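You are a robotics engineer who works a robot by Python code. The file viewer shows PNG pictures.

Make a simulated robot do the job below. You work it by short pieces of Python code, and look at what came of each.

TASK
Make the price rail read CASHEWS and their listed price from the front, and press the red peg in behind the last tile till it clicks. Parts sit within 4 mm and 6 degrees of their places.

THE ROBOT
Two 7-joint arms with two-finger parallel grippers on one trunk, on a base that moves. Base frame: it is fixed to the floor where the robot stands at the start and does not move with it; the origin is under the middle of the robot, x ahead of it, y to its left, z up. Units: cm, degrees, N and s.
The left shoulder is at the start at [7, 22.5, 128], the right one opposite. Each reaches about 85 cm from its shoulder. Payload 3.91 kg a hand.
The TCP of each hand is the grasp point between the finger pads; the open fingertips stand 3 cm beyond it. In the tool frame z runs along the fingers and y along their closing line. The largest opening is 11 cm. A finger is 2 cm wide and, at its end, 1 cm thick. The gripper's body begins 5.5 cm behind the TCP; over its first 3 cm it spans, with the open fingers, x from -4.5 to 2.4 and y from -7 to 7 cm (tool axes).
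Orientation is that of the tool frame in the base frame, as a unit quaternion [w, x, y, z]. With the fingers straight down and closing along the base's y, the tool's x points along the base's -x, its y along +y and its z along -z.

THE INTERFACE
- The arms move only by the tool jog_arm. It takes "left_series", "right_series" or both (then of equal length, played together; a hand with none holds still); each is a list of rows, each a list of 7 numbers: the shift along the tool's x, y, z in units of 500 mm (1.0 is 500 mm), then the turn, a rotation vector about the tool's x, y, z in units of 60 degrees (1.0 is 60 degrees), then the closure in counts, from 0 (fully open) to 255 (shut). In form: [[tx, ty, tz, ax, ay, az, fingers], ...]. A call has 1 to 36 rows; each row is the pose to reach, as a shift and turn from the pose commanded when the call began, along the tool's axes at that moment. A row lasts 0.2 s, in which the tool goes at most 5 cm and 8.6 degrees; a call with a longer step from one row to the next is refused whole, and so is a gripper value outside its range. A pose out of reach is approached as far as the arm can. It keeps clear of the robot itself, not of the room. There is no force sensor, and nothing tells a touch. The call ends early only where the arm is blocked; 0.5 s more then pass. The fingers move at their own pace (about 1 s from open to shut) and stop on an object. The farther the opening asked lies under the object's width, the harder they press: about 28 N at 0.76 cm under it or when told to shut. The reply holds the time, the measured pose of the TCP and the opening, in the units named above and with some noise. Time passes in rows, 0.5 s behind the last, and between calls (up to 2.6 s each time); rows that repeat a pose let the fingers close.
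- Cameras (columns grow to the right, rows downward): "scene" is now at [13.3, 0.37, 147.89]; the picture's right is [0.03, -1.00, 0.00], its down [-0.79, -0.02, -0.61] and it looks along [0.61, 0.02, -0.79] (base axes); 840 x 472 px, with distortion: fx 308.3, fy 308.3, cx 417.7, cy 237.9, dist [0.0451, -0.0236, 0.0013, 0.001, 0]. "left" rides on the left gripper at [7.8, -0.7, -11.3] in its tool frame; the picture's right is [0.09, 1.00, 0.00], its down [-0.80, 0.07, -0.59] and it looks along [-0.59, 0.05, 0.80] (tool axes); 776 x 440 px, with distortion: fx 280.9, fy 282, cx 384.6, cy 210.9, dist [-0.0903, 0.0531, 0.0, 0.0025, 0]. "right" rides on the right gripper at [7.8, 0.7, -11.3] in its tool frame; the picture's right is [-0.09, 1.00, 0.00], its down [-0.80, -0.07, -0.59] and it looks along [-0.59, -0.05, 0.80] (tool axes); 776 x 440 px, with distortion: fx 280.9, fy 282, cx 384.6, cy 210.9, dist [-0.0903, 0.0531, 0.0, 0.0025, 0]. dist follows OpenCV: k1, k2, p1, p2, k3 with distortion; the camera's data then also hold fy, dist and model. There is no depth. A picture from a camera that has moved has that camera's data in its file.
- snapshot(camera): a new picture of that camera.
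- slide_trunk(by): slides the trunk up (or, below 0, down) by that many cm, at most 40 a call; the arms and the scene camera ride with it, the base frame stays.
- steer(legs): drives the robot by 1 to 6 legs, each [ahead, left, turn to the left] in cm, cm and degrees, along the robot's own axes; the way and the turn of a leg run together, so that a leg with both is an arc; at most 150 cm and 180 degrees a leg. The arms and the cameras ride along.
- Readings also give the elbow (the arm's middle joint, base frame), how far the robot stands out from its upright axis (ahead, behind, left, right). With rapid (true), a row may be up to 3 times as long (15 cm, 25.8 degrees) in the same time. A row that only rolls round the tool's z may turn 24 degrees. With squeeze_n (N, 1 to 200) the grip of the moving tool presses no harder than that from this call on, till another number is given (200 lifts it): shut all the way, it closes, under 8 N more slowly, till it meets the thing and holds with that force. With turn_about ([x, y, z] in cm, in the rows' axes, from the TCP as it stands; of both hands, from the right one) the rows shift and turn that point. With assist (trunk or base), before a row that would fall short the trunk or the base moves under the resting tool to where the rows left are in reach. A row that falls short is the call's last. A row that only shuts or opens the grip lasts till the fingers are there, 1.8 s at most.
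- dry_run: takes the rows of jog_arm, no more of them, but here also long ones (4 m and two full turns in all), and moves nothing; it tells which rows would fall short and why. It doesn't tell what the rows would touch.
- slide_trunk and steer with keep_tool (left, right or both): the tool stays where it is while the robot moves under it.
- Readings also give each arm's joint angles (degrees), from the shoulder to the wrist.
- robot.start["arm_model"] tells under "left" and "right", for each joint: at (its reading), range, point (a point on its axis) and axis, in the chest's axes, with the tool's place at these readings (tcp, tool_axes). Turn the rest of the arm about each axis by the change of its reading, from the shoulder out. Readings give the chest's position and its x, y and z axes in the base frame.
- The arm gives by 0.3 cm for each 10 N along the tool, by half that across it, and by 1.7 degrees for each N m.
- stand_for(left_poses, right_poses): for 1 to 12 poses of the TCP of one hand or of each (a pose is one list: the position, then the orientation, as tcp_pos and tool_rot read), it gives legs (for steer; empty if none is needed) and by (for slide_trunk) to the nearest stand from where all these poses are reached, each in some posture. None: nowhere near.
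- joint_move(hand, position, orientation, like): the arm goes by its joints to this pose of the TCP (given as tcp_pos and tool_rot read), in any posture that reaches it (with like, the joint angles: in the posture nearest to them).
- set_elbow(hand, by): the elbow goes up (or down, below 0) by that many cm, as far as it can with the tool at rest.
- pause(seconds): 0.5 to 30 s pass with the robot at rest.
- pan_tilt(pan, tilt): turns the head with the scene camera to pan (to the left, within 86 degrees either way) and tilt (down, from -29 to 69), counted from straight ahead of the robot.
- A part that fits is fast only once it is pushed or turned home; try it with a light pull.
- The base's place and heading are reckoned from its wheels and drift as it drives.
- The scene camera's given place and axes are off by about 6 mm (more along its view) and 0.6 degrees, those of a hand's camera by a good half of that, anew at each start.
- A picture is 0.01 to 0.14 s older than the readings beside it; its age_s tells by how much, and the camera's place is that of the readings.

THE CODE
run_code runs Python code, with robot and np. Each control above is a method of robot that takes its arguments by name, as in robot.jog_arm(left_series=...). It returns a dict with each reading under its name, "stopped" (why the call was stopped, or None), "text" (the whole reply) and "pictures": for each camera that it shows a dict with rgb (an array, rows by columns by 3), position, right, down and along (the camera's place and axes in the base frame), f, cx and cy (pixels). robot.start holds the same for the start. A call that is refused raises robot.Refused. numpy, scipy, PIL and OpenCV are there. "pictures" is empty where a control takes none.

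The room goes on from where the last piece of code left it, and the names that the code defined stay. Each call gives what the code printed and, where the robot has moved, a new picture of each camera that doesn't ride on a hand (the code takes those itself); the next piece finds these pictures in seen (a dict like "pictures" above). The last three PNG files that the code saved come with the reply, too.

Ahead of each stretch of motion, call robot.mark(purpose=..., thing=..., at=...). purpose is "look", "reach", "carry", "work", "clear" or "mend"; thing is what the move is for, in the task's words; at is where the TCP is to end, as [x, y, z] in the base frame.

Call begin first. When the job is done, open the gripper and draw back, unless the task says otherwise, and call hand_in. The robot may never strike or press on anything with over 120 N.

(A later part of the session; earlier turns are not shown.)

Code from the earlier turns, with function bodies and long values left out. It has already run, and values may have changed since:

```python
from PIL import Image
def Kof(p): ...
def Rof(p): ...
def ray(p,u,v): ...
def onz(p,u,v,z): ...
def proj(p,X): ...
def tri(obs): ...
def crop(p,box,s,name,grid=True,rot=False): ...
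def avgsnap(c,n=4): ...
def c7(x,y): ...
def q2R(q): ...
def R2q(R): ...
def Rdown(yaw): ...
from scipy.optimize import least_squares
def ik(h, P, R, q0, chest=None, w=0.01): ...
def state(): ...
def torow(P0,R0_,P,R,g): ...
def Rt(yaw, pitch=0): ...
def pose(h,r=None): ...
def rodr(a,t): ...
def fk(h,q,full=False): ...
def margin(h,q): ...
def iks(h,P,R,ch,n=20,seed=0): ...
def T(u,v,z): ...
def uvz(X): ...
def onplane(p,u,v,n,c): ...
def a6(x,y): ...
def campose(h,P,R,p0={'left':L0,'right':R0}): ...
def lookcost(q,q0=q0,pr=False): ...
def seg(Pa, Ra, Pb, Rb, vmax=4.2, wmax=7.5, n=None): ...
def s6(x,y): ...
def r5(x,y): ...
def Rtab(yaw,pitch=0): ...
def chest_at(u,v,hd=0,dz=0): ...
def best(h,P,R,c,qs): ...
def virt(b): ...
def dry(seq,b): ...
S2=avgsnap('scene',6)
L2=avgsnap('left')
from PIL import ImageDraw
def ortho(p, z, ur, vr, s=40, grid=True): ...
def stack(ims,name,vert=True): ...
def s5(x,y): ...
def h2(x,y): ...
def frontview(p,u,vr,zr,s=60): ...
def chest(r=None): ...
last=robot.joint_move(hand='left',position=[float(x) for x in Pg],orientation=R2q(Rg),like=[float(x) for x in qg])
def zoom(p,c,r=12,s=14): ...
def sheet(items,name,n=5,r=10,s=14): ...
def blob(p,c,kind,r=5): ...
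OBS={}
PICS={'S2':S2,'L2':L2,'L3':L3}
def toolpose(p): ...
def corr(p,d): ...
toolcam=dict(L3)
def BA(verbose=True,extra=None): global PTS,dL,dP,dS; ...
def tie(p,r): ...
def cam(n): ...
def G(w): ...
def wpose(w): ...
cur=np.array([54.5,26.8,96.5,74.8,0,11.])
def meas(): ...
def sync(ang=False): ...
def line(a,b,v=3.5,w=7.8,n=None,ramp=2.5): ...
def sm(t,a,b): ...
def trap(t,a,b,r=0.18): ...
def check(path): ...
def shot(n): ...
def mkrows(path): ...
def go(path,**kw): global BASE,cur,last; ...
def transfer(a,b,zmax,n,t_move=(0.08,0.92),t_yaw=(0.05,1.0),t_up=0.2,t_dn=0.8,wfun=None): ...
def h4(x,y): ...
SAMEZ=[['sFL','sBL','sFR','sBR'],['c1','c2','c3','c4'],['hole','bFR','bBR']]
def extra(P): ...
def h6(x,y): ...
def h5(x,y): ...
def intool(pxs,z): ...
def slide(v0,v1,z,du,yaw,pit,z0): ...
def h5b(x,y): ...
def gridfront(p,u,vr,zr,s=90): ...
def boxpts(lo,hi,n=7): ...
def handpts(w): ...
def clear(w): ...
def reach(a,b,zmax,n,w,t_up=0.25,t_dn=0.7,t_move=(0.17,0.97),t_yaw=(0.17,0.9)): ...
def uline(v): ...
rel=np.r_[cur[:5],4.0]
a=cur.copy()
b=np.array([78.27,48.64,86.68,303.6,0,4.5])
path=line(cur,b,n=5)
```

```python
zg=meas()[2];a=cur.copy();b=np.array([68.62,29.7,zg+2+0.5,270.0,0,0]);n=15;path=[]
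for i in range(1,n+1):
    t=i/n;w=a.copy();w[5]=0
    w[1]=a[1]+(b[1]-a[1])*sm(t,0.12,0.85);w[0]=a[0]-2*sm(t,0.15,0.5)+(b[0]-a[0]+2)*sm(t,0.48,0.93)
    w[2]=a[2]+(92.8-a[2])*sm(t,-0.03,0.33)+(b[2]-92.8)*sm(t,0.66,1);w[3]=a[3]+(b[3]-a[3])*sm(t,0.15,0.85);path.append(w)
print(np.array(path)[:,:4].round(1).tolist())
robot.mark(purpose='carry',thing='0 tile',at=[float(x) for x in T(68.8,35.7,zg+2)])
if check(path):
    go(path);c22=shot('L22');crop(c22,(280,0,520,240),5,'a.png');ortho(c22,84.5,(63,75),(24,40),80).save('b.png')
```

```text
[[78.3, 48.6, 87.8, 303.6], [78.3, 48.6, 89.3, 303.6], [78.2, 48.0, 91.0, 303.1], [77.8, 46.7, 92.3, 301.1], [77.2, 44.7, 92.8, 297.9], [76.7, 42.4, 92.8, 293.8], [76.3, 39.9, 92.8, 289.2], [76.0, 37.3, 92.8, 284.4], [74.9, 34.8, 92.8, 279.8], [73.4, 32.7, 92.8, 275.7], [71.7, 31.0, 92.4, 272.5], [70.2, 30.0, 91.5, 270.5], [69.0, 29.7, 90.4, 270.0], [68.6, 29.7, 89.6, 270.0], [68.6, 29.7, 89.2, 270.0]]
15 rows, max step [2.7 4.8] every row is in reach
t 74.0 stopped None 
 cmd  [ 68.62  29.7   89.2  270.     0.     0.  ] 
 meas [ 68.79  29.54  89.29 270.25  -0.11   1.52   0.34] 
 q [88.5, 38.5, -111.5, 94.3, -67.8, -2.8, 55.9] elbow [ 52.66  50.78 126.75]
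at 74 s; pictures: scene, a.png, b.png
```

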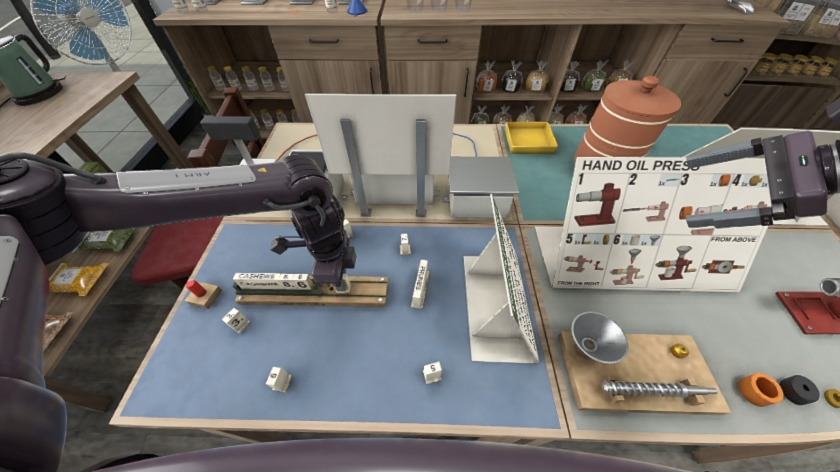

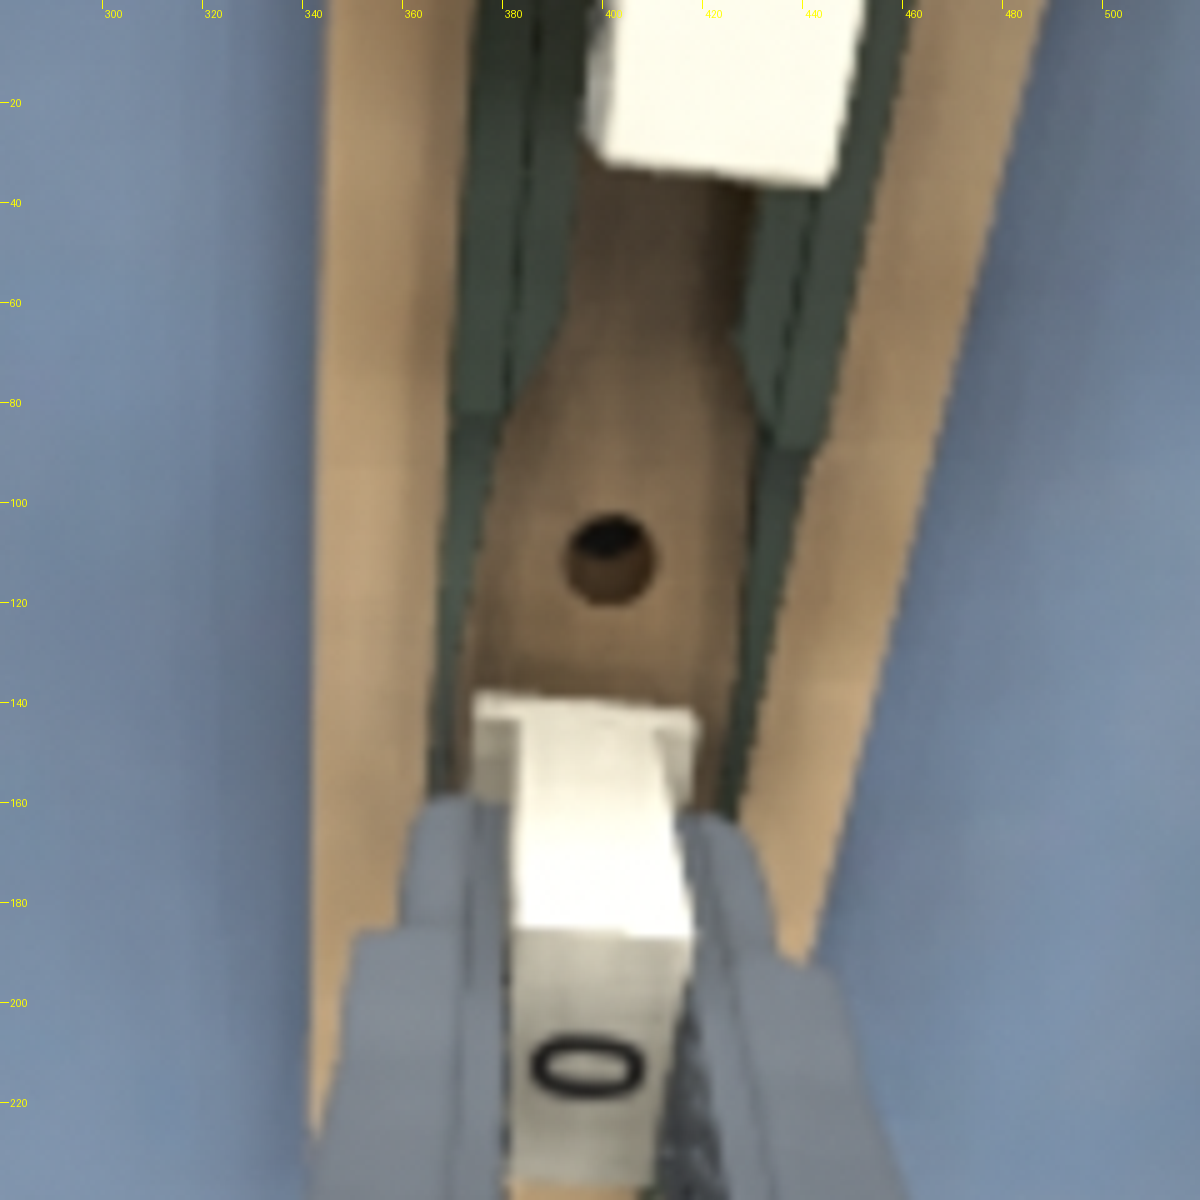

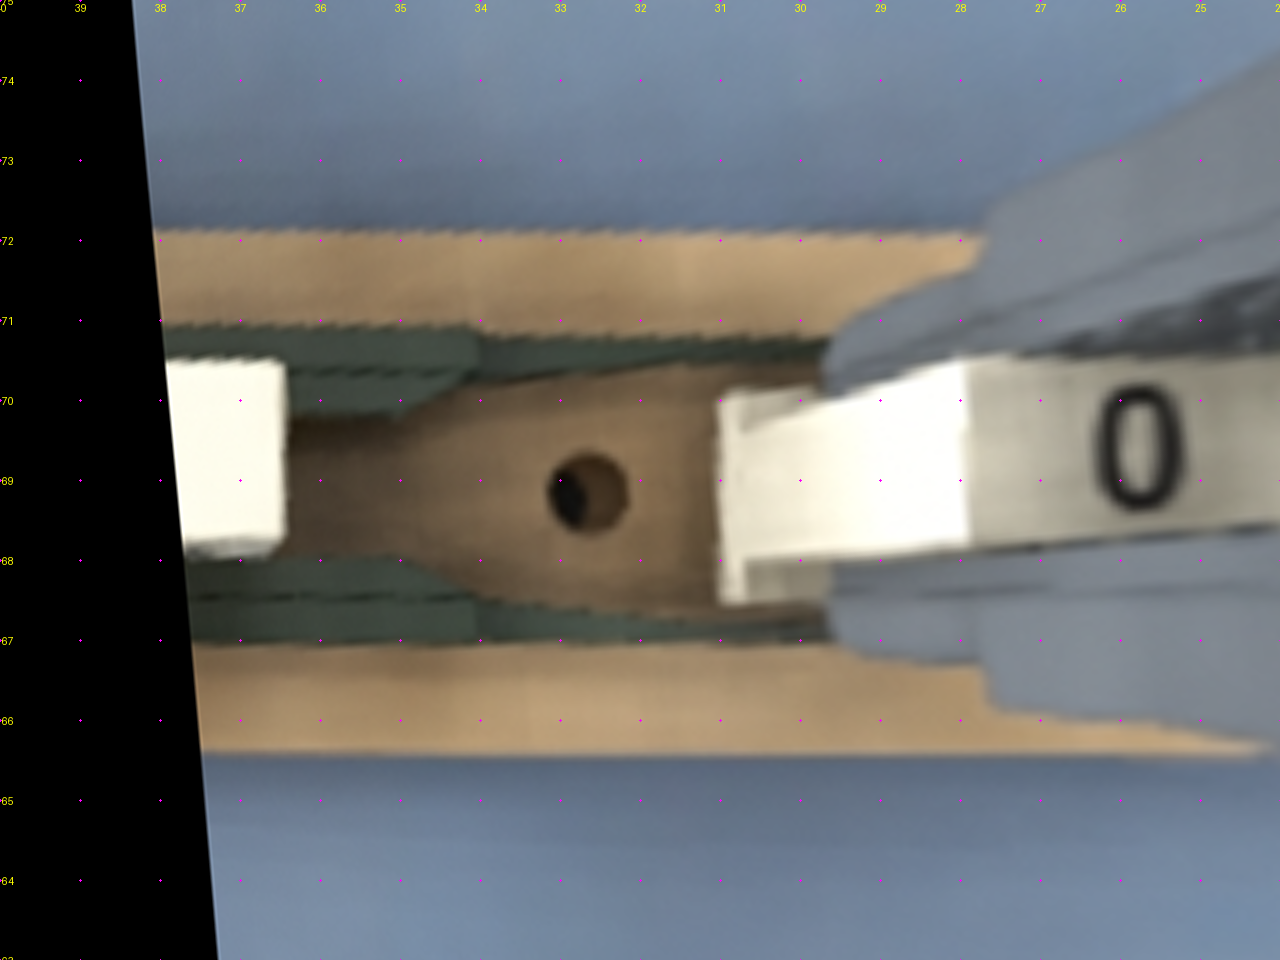

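```python
OBS['L22','hole']=(280+611/5-.5,560/5-.5)
path=slide(cur[1],35.75,88.6,-0.16,269.9,0,cur[2])
if check(path):
    go(path);c23=shot('L23');crop(c23,(300,60,500,260),6,'a.png');ortho(c23,89.2,(65,73),(31,43),80).save('b.png');print(last['chest position'])
    PICS['S23']=avgsnap('scene',8);crop(PICS['S23'],(170,255,400,325),7,'c.png')
```

```text
9 rows, max step [1.4 0.1] every row is in reach
t 76.0 stopped None 
 cmd  [ 68.62  35.75  88.6  269.9    0.     0.  ] 
 meas [ 68.86  35.35  88.75 269.93   0.21   1.52   0.3 ] 
 q [88.5, 46.6, -112.7, 94.2, -66.1, -2.4, 47.4] elbow [ 50.11  54.12 126.97]
[23.79, 3.92, 128.17]
at 76 s; pictures: scene, a.png, b.png, c.png
```

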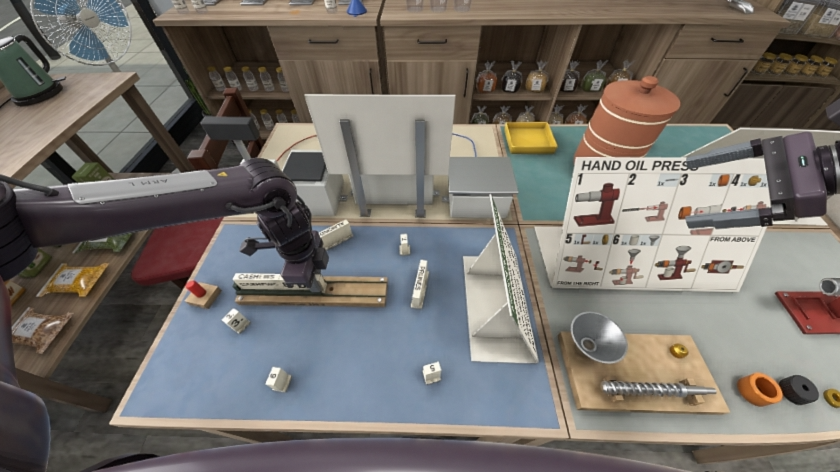

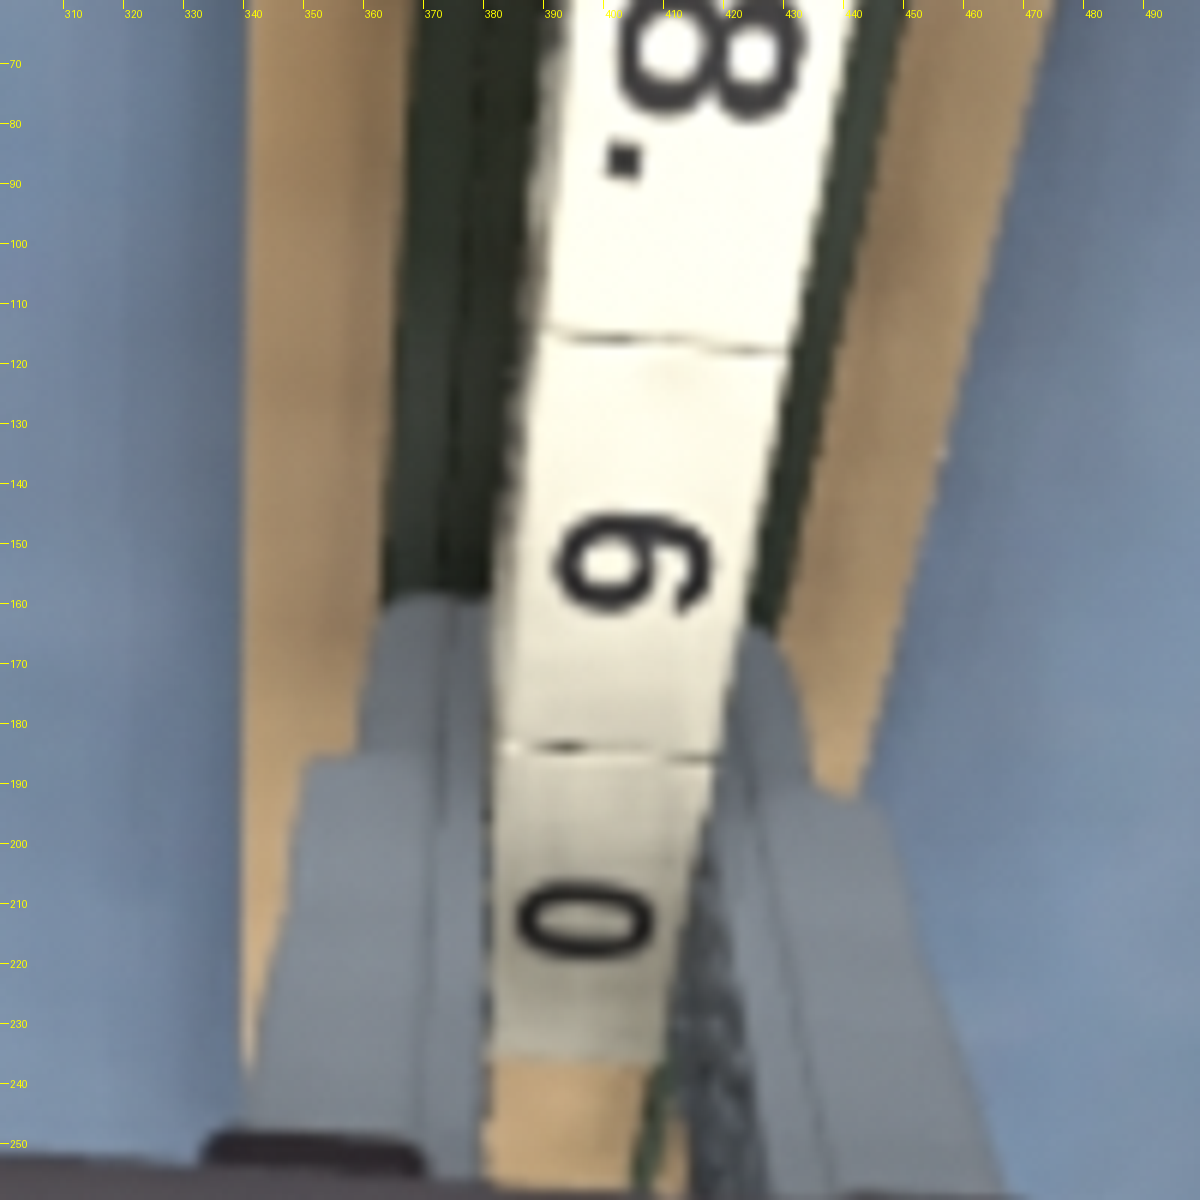

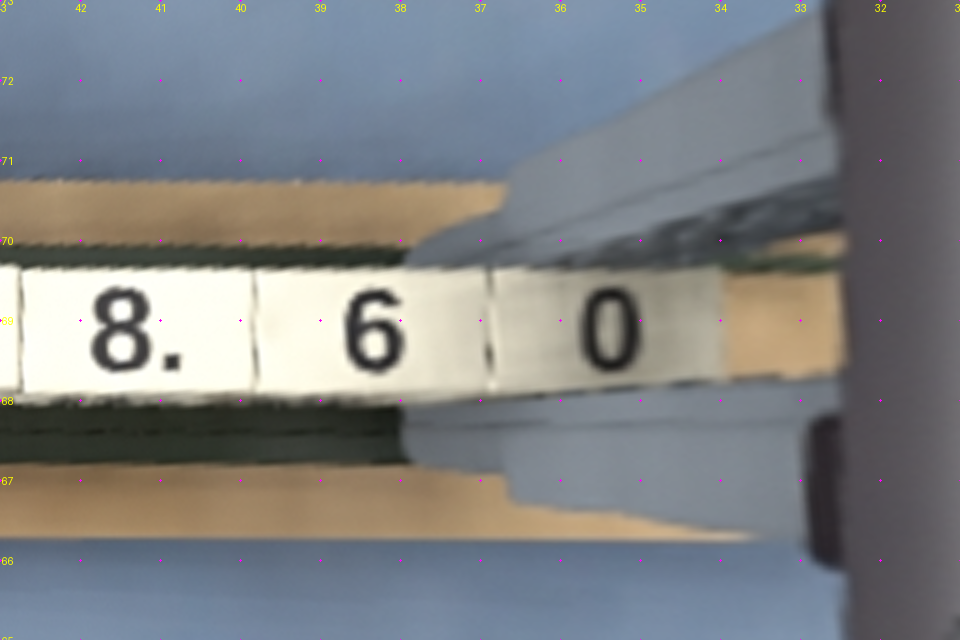

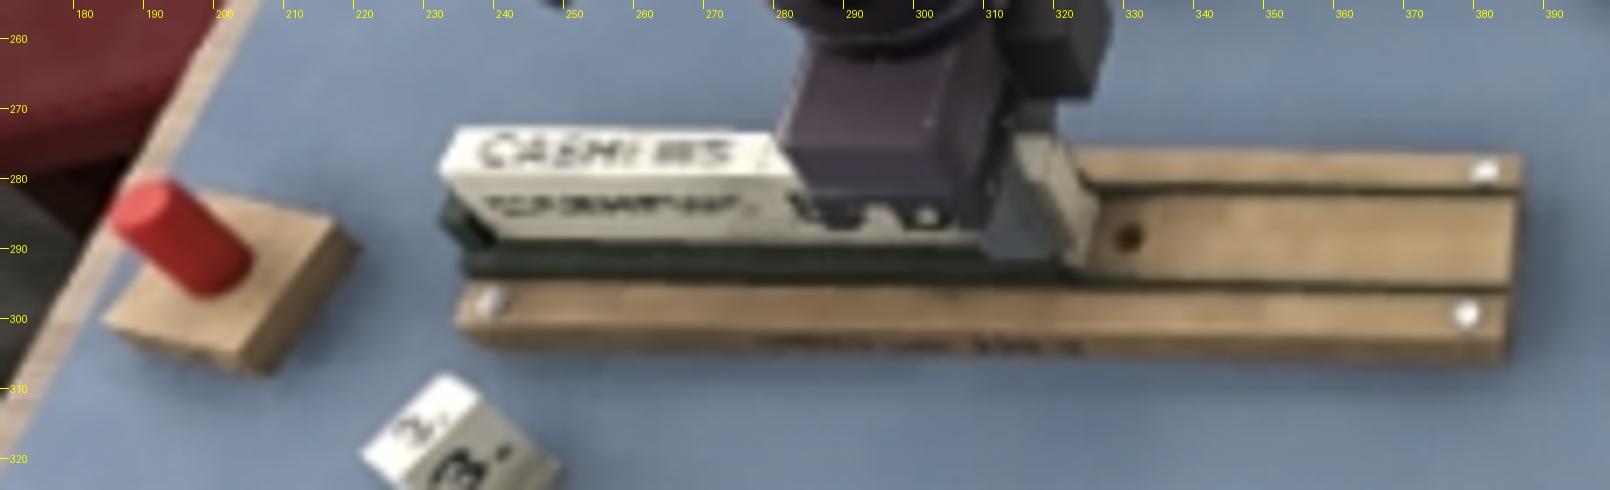

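```python
BA(False,extra)
for n in ['hole','sFL','sBL','sFR','bFR','tFR']: print(n,uvz(PTS[n]))
print(dL)
sheet([(S2,(190.3,283.6)),(L2,(521.5,163)),(S2,(199.5,291.5)),(L2,(511,151))],'a.png',n=4,r=20,s=10)
X,e=tri([(cam('S2'),190.3,283.6),(cam('L2'),521.5,163)]);print('top',uvz(X),e)
for a_,b_ in [((184,299.5),h2(1069,279)),((203.2,303.7),h2(1002,252)),((217.5,285.2),h2(975,318))]:
    X,e=tri([(cam('S2'),*a_),(cam('L2'),*b_)]);print('block',uvz(X),e)
stack([ortho(cam('L2'),84.1,(61,73),(54,67),55),ortho(cam('S2'),84.1,(61,73),(54,67),55)],'b.png',False)
```

```text
hole [68.78 32.58 83.86]
sFL [66.16 52.6  83.92]
sBL [71.63 52.58 83.91]
sFR [66.13 21.12 83.93]
bFR [65.26 19.9  83.86]
tFR [65.26 19.9  82.06]
[-0.51 -0.16  0.45 -0.42  0.19  0.26]
top [67.93 62.99 86.51] [0.06, 0.06]
block [65.49 65.13 83.45] [0.17, 0.17]
block [63.38 58.56 85.87] [0.19, 0.19]
block [69.34 59.4  83.11] [0.18, 0.18]
at 76 s; pictures: a.png, b.png
```

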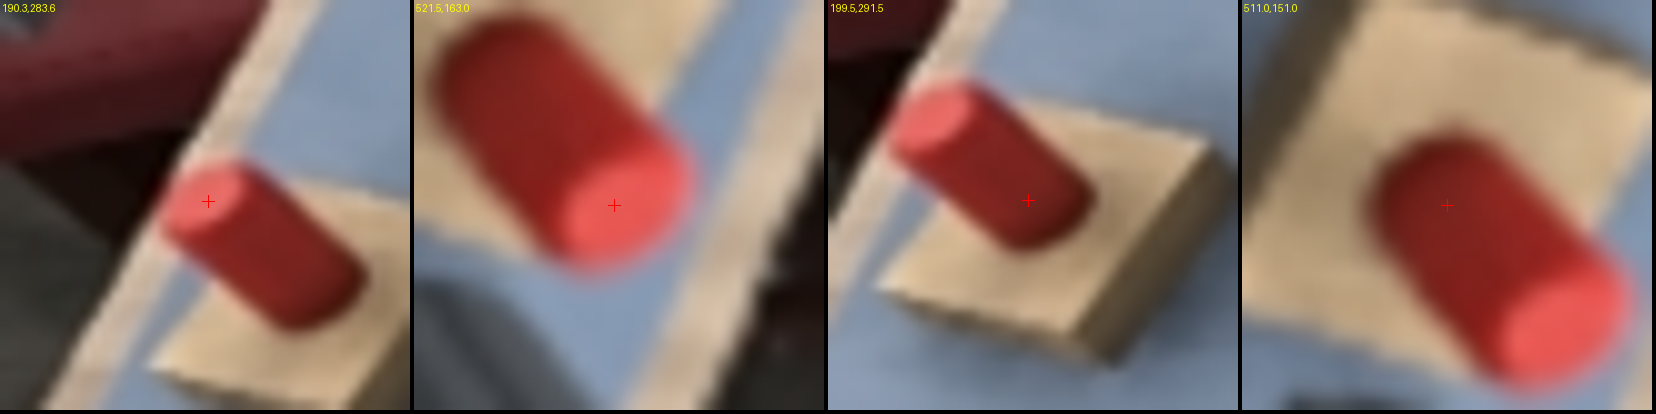

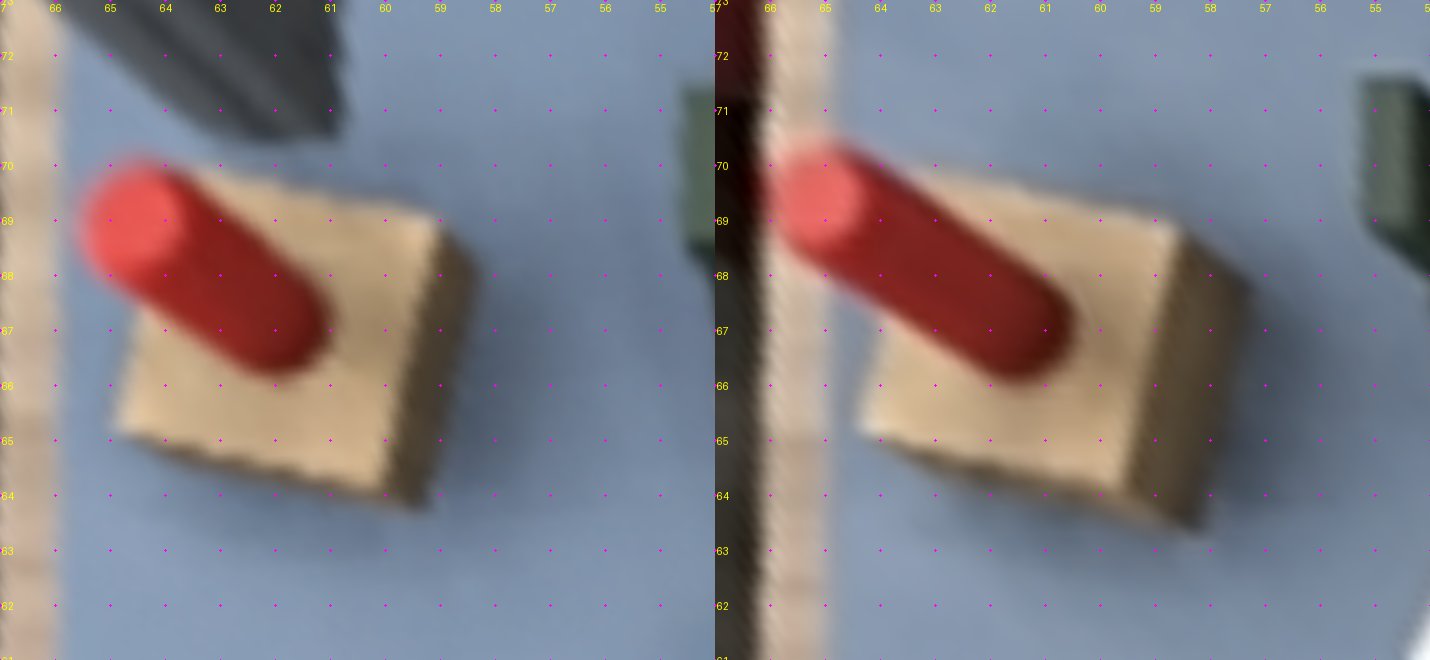

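```python
rel=np.r_[cur[:5],4.0];a=cur.copy();a[1]=35.6
b=[66.9,61.8,93.2,180,0,5.0]
path=reach(a,b,94.4,19,5.0,t_up=0.22,t_dn=0.75,t_move=(0.15,1.0),t_yaw=(0.17,1.0))
print(np.array(path)[:,:4].round(1).tolist())
if check([rel]+path):
    robot.mark(purpose='clear',thing='0 tile',at=[float(x) for x in T(68.8,35.5,93)])
    go([rel])
    robot.mark(purpose='reach',thing='red peg',at=[float(x) for x in T(67.1,61.8,88.3)])
    go(path);c24=shot('L24');crop(c24,(230,0,560,260),4,'a.png');stack([ortho(c24,84.1,(61,73),(54,67),55),ortho(c24,88.5,(61,73),(54,67),55)],'b.png',False)
    PICS['S24']=avgsnap('scene',8);crop(PICS['S24'],(170,255,400,325),7,'c.png')
```

```text
[[68.6, 35.6, 90.1, 269.9], [68.6, 35.6, 91.9, 269.9], [68.6, 35.6, 93.5, 269.9], [68.6, 36.0, 94.4, 269.0], [68.5, 36.9, 94.4, 264.9], [68.4, 38.2, 94.4, 258.5], [68.3, 39.9, 94.4, 251.9], [68.2, 41.9, 94.4, 245.4], [68.1, 44.1, 94.4, 238.8], [67.9, 46.5, 94.4, 232.3], [67.7, 48.9, 94.4, 225.7], [67.6, 51.3, 94.4, 219.2], [67.4, 53.6, 94.4, 212.6], [67.3, 55.8, 94.4, 206.0], [67.2, 57.8, 94.3, 199.5], [67.1, 59.4, 94.0, 192.9], [67.0, 60.7, 93.7, 186.4], [66.9, 61.5, 93.3, 181.6], [66.9, 61.8, 93.2, 180.0]]
20 rows, max step [2.4 6.6] every row is in reach
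t 77.1 stopped None 
 cmd  [ 68.62  35.75  88.6  269.9    0.     4.  ] 
 meas [ 68.73  35.7   88.68 269.93  -0.02   4.01   0.41] 
 q [88.6, 46.6, -112.8, 94.2, -66.5, -2.6, 47.3] elbow [ 50.08  54.19 127.08]
t 81.3 stopped None 
 cmd  [ 66.9  61.8  93.2 180.    0.    5. ] 
 meas [ 67.05  61.87  93.22 180.01   0.34   5.01  -0.05] 
 q [104.8, 69.6, -127.5, 78.7, -67.8, 9.6, -80.5] elbow [ 39.85  61.25 129.88]
at 81 s; pictures: scene, a.png, b.png, c.png
```

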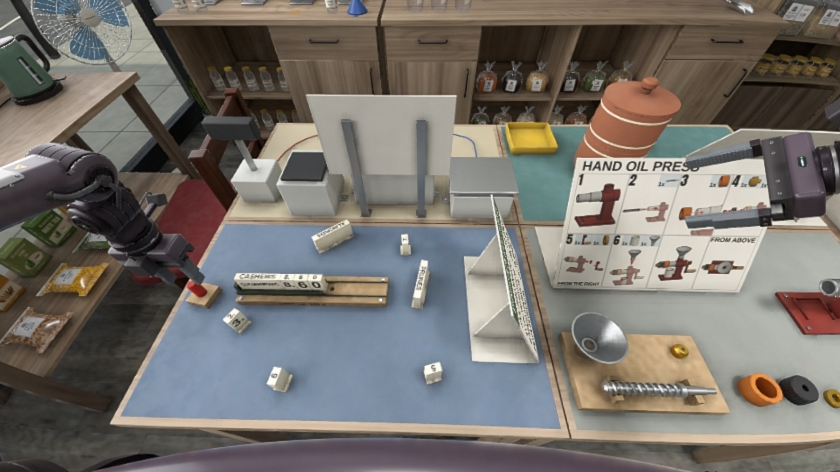

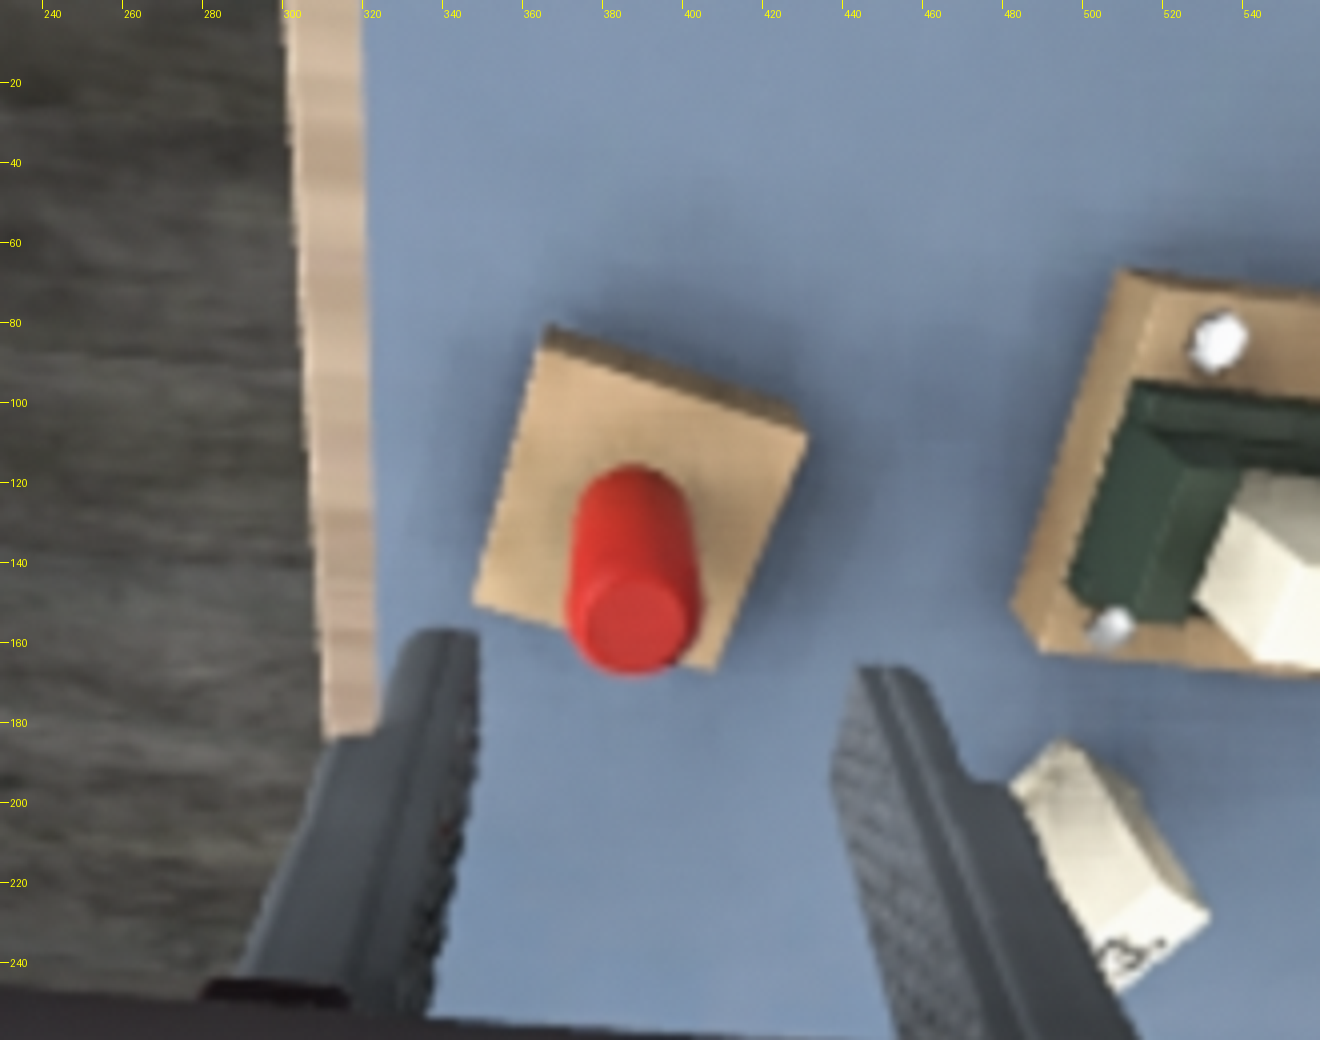

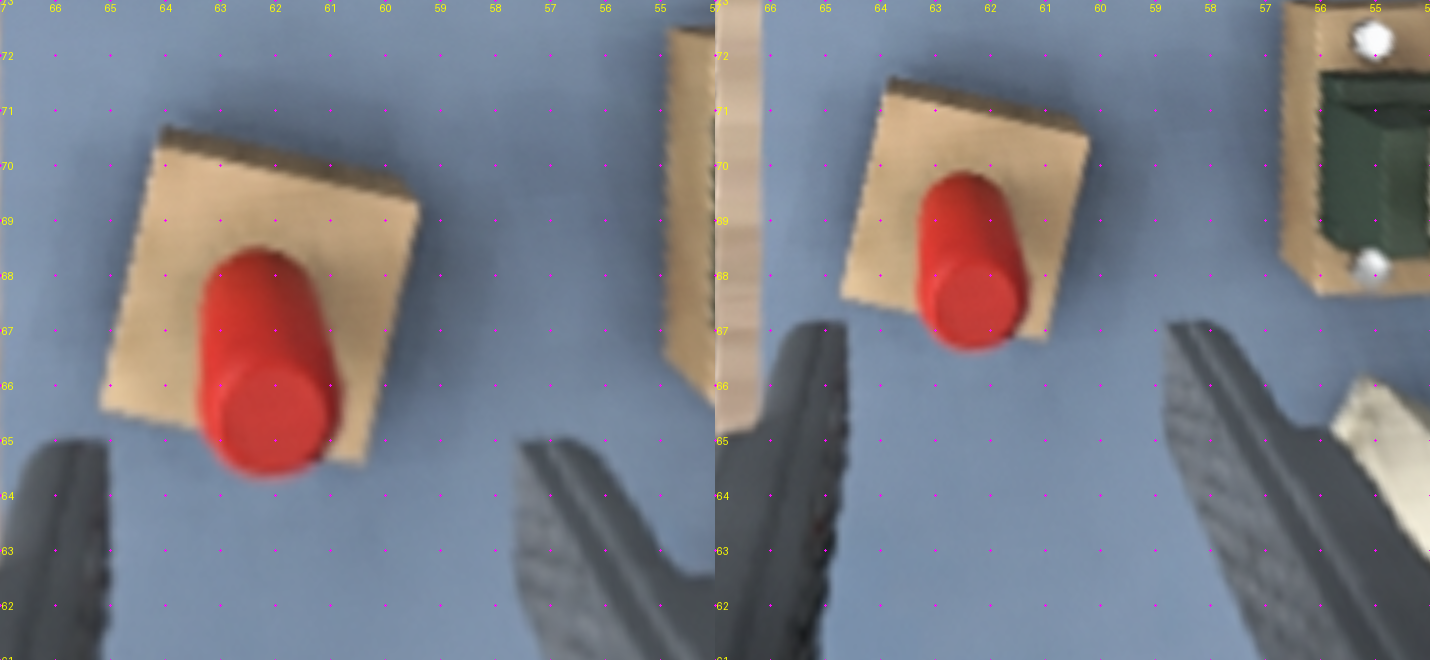

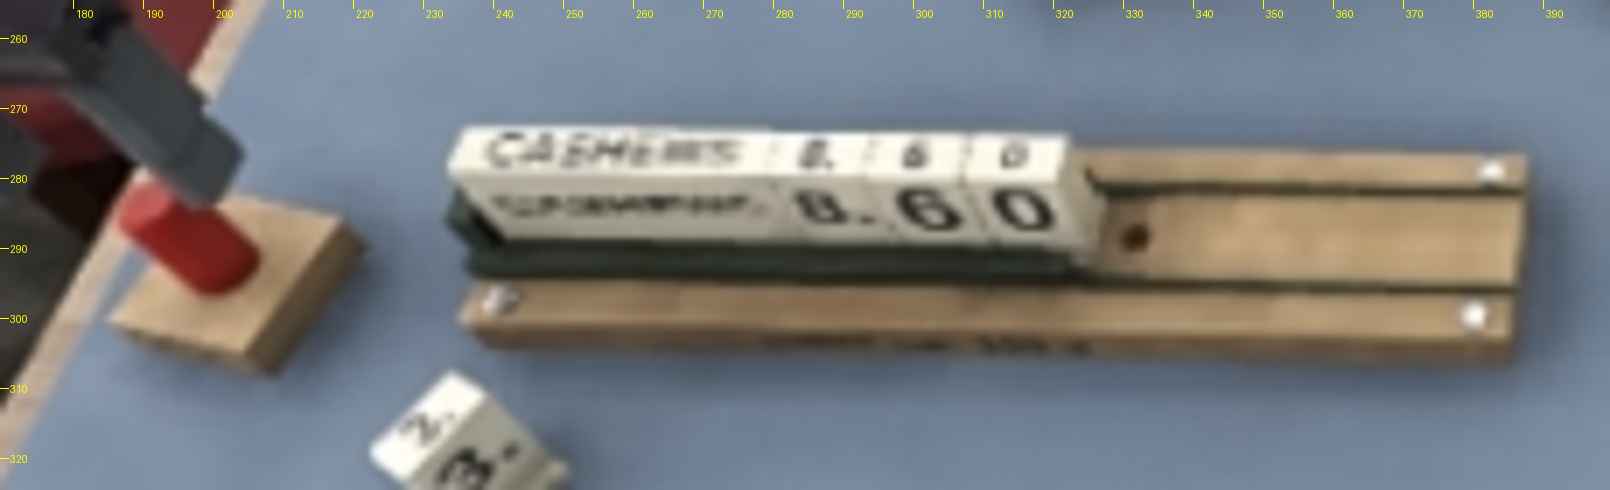

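```python
OBS['L24','sBL']=h4(1218,341);OBS['L24','sFL']=h4(1110,628)
OBS['L24','pt']=h4(633,624);OBS['L2','pt']=(522.6,163.6);OBS['S2','pt']=(190.0,283.4)
OBS['L24','k1']=h4(472,602);OBS['L2','k1']=h2(1069,279);OBS['S2','k1']=(184,299.5)
OBS['L24','k3']=h4(809,435);OBS['L2','k3']=h2(979,321);OBS['S2','k3']=(217.5,285.2)
OBS['L24','k2']=h4(715,670);OBS['L24','k4']=h4(542,347);OBS['S2','k2']=(203.2,303.7)
del OBS['L24','k4']
SAMEZ.append(['k1','k2','k3'])
BA(False,extra)
for n in ['hole','pt','k1','k2','k3']: print(n,uvz(PTS[n]))
c24=cam('L24');kz=PTS['k1'][2]
print('block centre',np.mean([uvz(onz(c24,*h4(*xy),kz)) for xy in [(472,602),(809,435),(715,670),(542,347)]],0),'top',uvz(onz(c24,*h4(633,624),PTS['pt'][2])))
```

```text
hole [68.79 32.59 83.85]
pt [67.28 62.25 88.01]
k1 [65.41 65.18 83.67]
k2 [64.41 60.29 83.7 ]
k3 [69.2 59.3 83.7]
block centre [67.33 62.21 83.67] top [67.28 62.25 88.01]
at 81 s; pictures: none, as the robot has not moved
```

```python
b=np.array([67.24,62.2,87.95,180,-0.2,5.0]);path=line(cur,b,n=5)
for i,w in enumerate(path): w[:2]=cur[:2]+(b[:2]-cur[:2])*min(1,(i+1)/2.5)
path.append(np.r_[b[:5],0])
if check(path):
    go(path);c25=shot('L25');crop(c25,(300,60,500,260),6,'a.png')
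```

```text
6 rows, max step [1.5 0.1] every row is in reach
t 83.6 stopped None 
 cmd  [ 67.24  62.2   87.95 180.    -0.2    0.  ] 
 meas [ 67.55  62.34  88.09 180.14   0.02   2.07   0.11] 
 q [93.5, 66.3, -124.1, 72.7, -60.5, 10.1, -80.9] elbow [ 41.43  60.27 128.08]
at 84 s; pictures: scene, a.png
```

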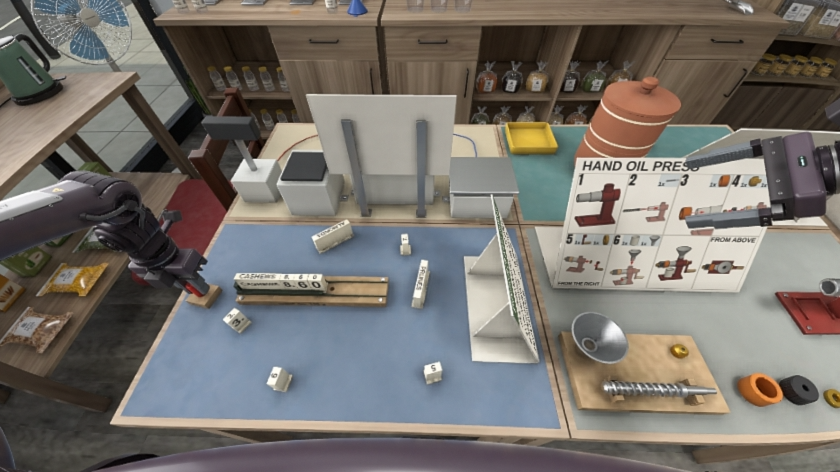

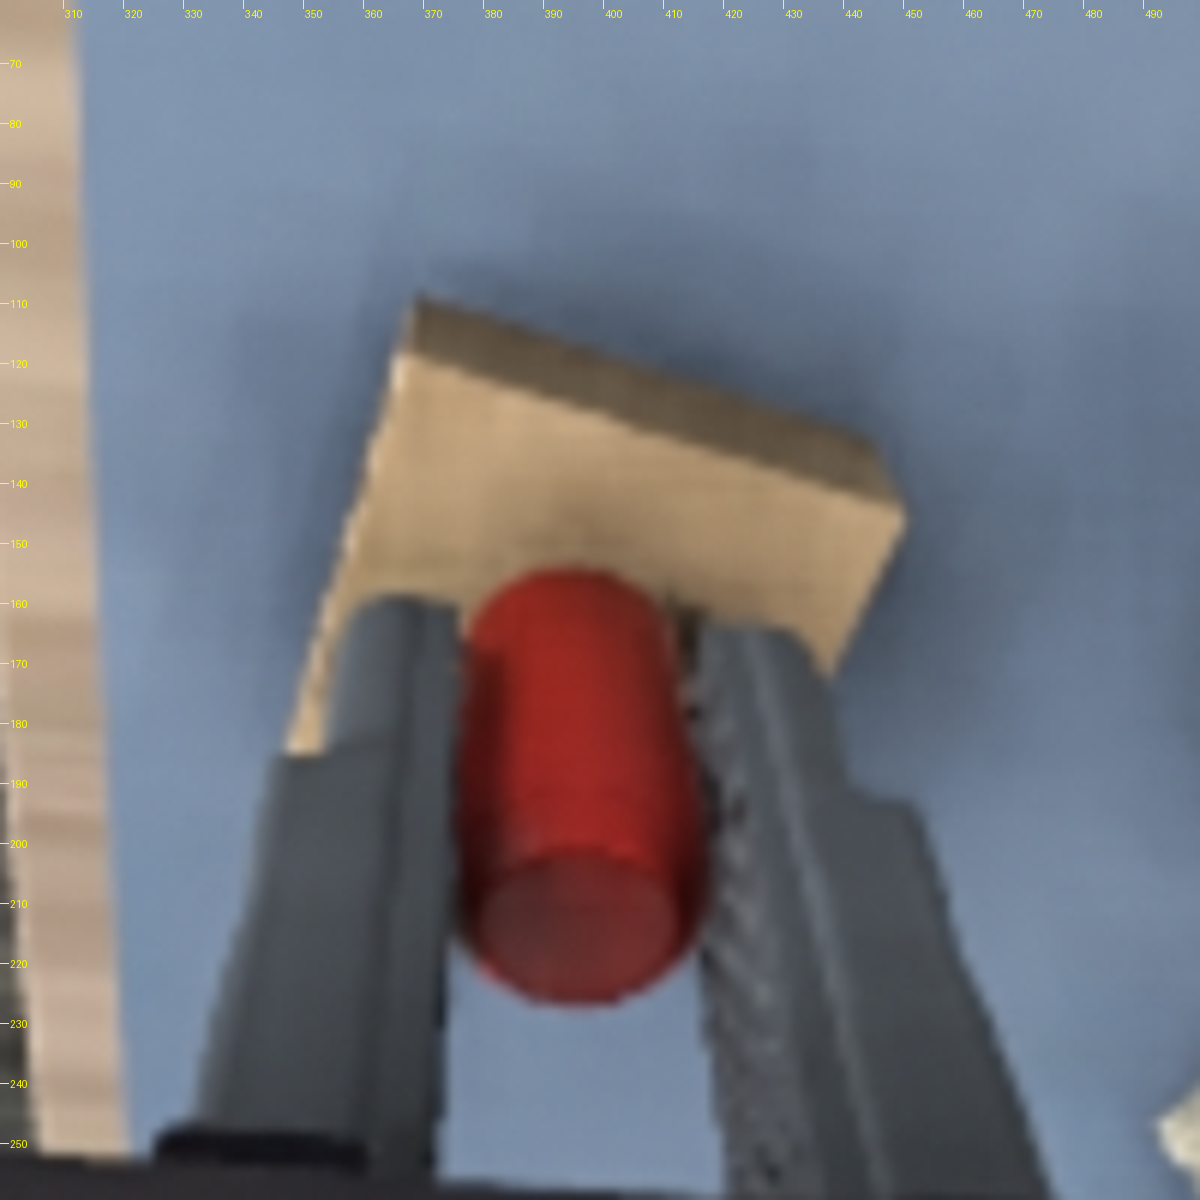

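```python
def h6b(x,y): return (300+x/6-.5,60+y/6-.5)
OBS['L25','k3']=h6b(907,515)
tc=corr(toolcam,dL);zg=meas()[2]
print('peg top in tool',intool([h6b(578,928)],zg-88.05),'foot front edge',intool([h6b(573,563)],zg-83.75))
a=cur.copy();b=np.array([68.62,32.1,91.0,90,0,0]);n=26;path=[]
for i in range(1,n+1):
    t=i/n;w=a.copy();w[5]=0
    w[1]=a[1]+(b[1]-a[1])*sm(t,0.2,0.8);w[0]=a[0]+(b[0]-a[0])*sm(t,0.5,0.85)
    w[2]=a[2]+(96.6-a[2])*sm(t,0,0.3)+(b[2]-96.6)*sm(t,0.75,1);w[3]=a[3]+(b[3]-a[3])*trap(t,0.18,0.8);w[4]=a[4]*(1-t);path.append(w)
print(np.array(path)[:,:4].round(1).tolist())
robot.mark(purpose='carry',thing='red peg',at=[float(x) for x in T(68.79,32.35,89.5)])
if check(path):
    go(path);c26=shot('L26');crop(c26,(320,70,480,240),7,'a.png')
    PICS['S26']=avgsnap('scene',8);crop(PICS['S26'],(290,250,370,310),14,'c.png')
```

```text
peg top in tool [[-0.37, 0.02, 0.04]] foot front edge [[0.83, -0.04, 4.34]]
[[67.2, 62.2, 88.3, 180.0], [67.2, 62.2, 89.4, 180.0], [67.2, 62.2, 90.8, 180.0], [67.2, 62.2, 92.4, 180.0], [67.2, 62.2, 94.1, 179.9], [67.2, 62.0, 95.4, 178.0], [67.2, 61.1, 96.3, 173.7], [67.2, 59.6, 96.6, 167.3], [67.2, 57.7, 96.6, 160.5], [67.2, 55.4, 96.6, 153.7], [67.2, 52.8, 96.6, 146.8], [67.2, 50.0, 96.6, 140.0], [67.2, 47.2, 96.6, 133.2], [67.3, 44.3, 96.6, 126.4], [67.4, 41.5, 96.6, 119.6], [67.6, 38.9, 96.6, 112.8], [67.8, 36.6, 96.6, 106.0], [68.0, 34.7, 96.6, 99.2], [68.2, 33.2, 96.6, 93.8], [68.4, 32.3, 96.5, 90.8], [68.6, 32.1, 95.8, 90.0], [68.6, 32.1, 94.8, 90.0], [68.6, 32.1, 93.5, 90.0], [68.6, 32.1, 92.3, 90.0], [68.6, 32.1, 91.4, 90.0], [68.6, 32.1, 91.0, 90.0]]
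26 rows, max step [2.9 6.8] every row is in reach
t 89.1 stopped None 
 cmd  [68.62 32.1  91.   90.   -0.    0.  ] 
 meas [68.68 32.21 91.01 89.84  0.09  2.07  0.07] 
 q [97.4, 41.0, -120.4, 98.0, -63.9, 1.9, -124.0] elbow [ 51.65  52.14 129.93]
at 89 s; pictures: scene, a.png, c.png
```

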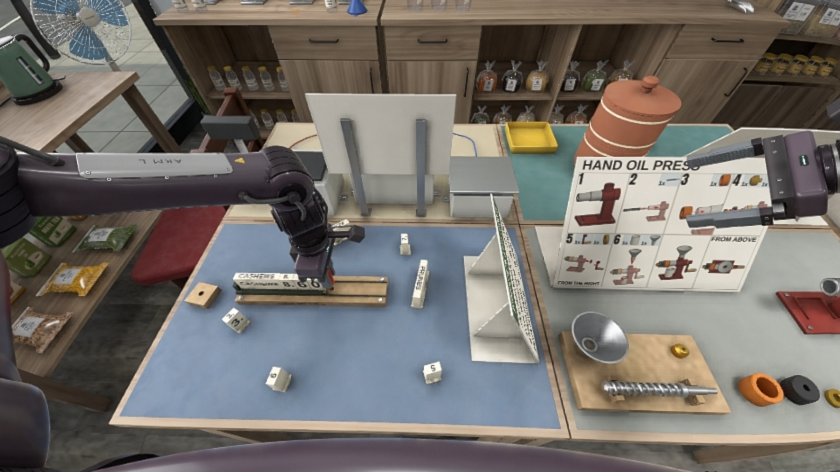

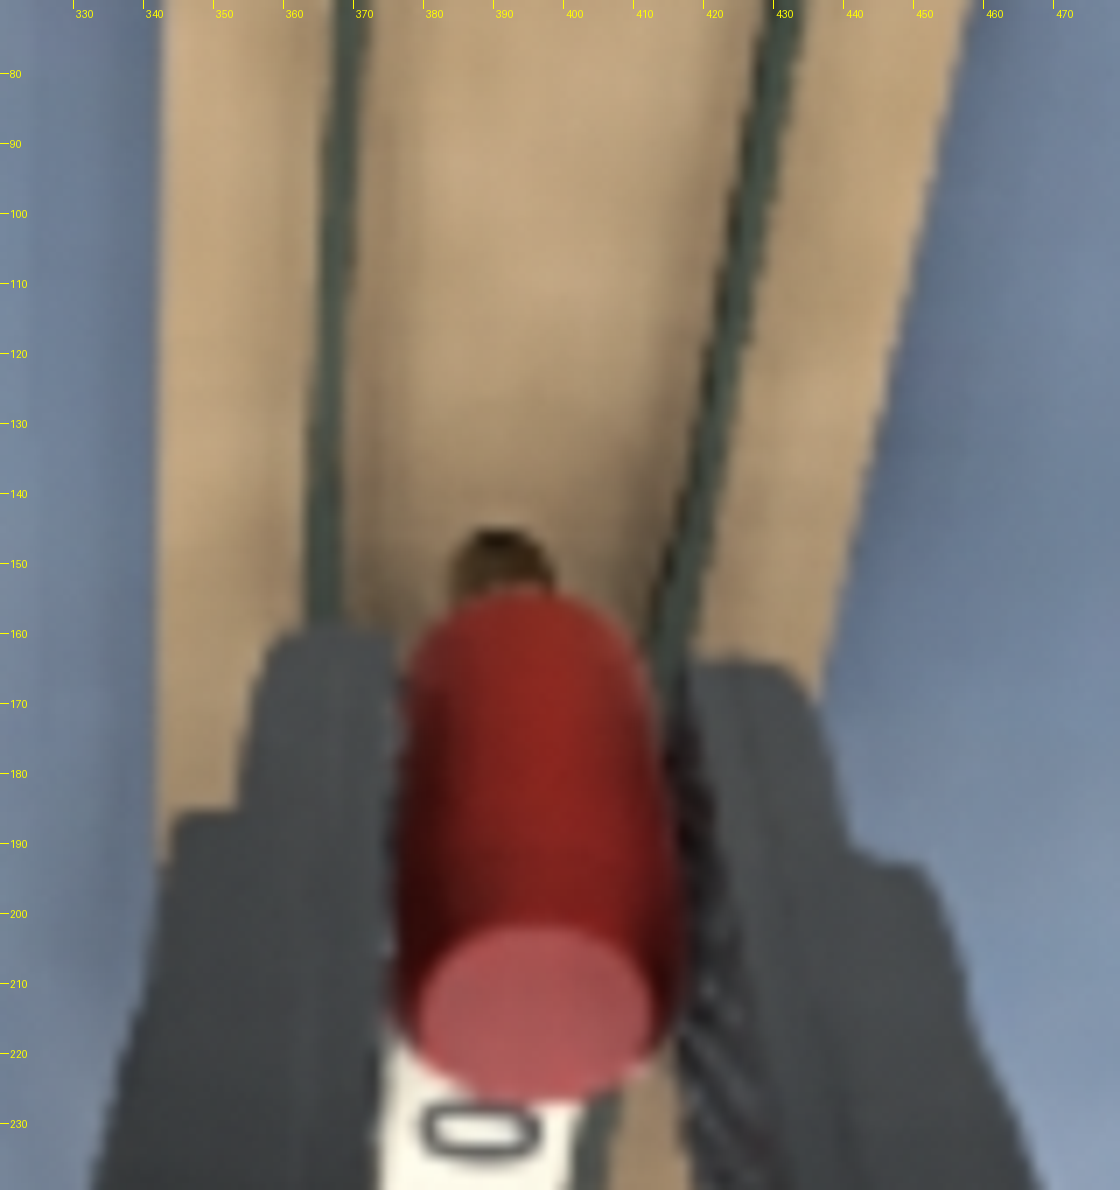

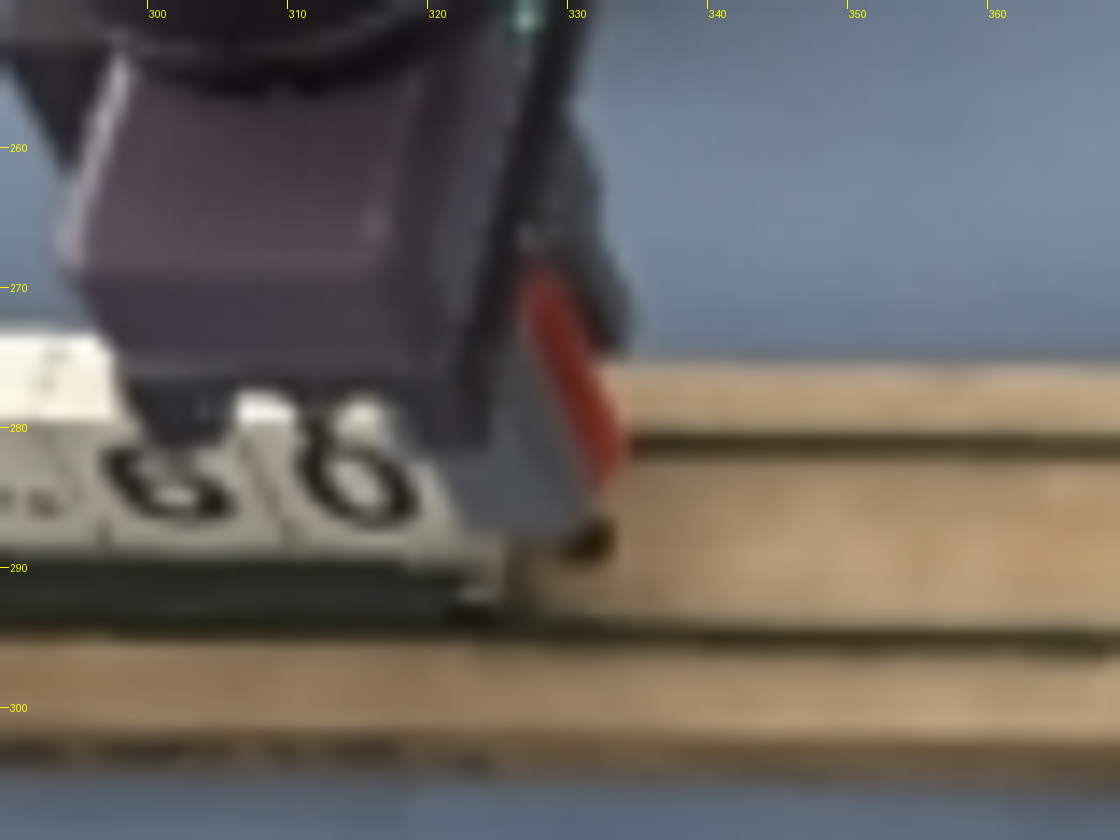

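```python
def h7(x,y): return (320+x/7-.5,70+y/7-.5)
c26=cam('L26')
e=[uvz(onz(c26,*h7(*xy),83.85)) for xy in [(503,527),(447,583),(556,583),(465,543),(540,545)]];print(np.array(e))
E=np.array(e)[:,:2];s=least_squares(lambda c:np.linalg.norm(E-c,axis=1)-0.52,[68.8,32.6]);print('hole',s.x,s.fun)
P,R=PICS['L26']['tool']
for x in (-0.22,-0.3): print('pin',uvz(P+R@[x,0,6]))
# overlay of the model
im=Image.open('a.png').convert('RGB');d=ImageDraw.Draw(im);tc=corr(toolcam,dL)
def draw(cm,pts,col):
    uv=proj(cm,pts);d.line([((u-320+.5)*7,(v-70+.5)*7) for u,v in uv],fill=col)
th_=np.linspace(0,6.3,50)
def circ(c,r): return np.array(c)+r*np.c_[np.cos(th_),np.sin(th_),0*th_]
draw(tc,circ([-0.28,0,-0.05],0.84),(0,255,0));draw(tc,circ([-0.28,0,0.35],1.06),(0,255,0));draw(tc,circ([-0.28,0,4.35],1.06),(0,255,0));draw(tc,circ([-0.28,0,5.8],0.42),(0,255,255))
draw(c26,circ(PTS['hole'],0.52),(255,255,0));im.save('b.png')
crop(PICS['S26'],(170,270,240,320),14,'c.png')
```

```text
[[68.83 32.06 83.85]
 [69.32 32.69 83.85]
 [68.25 32.6  83.85]
 [69.18 32.26 83.85]
 [68.45 32.22 83.85]]
hole [68.79 32.6 ] [ 0.01  0.02  0.02 -0.01 -0.01]
pin [68.68 32.45 85.01]
pin [68.68 32.53 85.01]
at 89 s; pictures: b.png, c.png
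```

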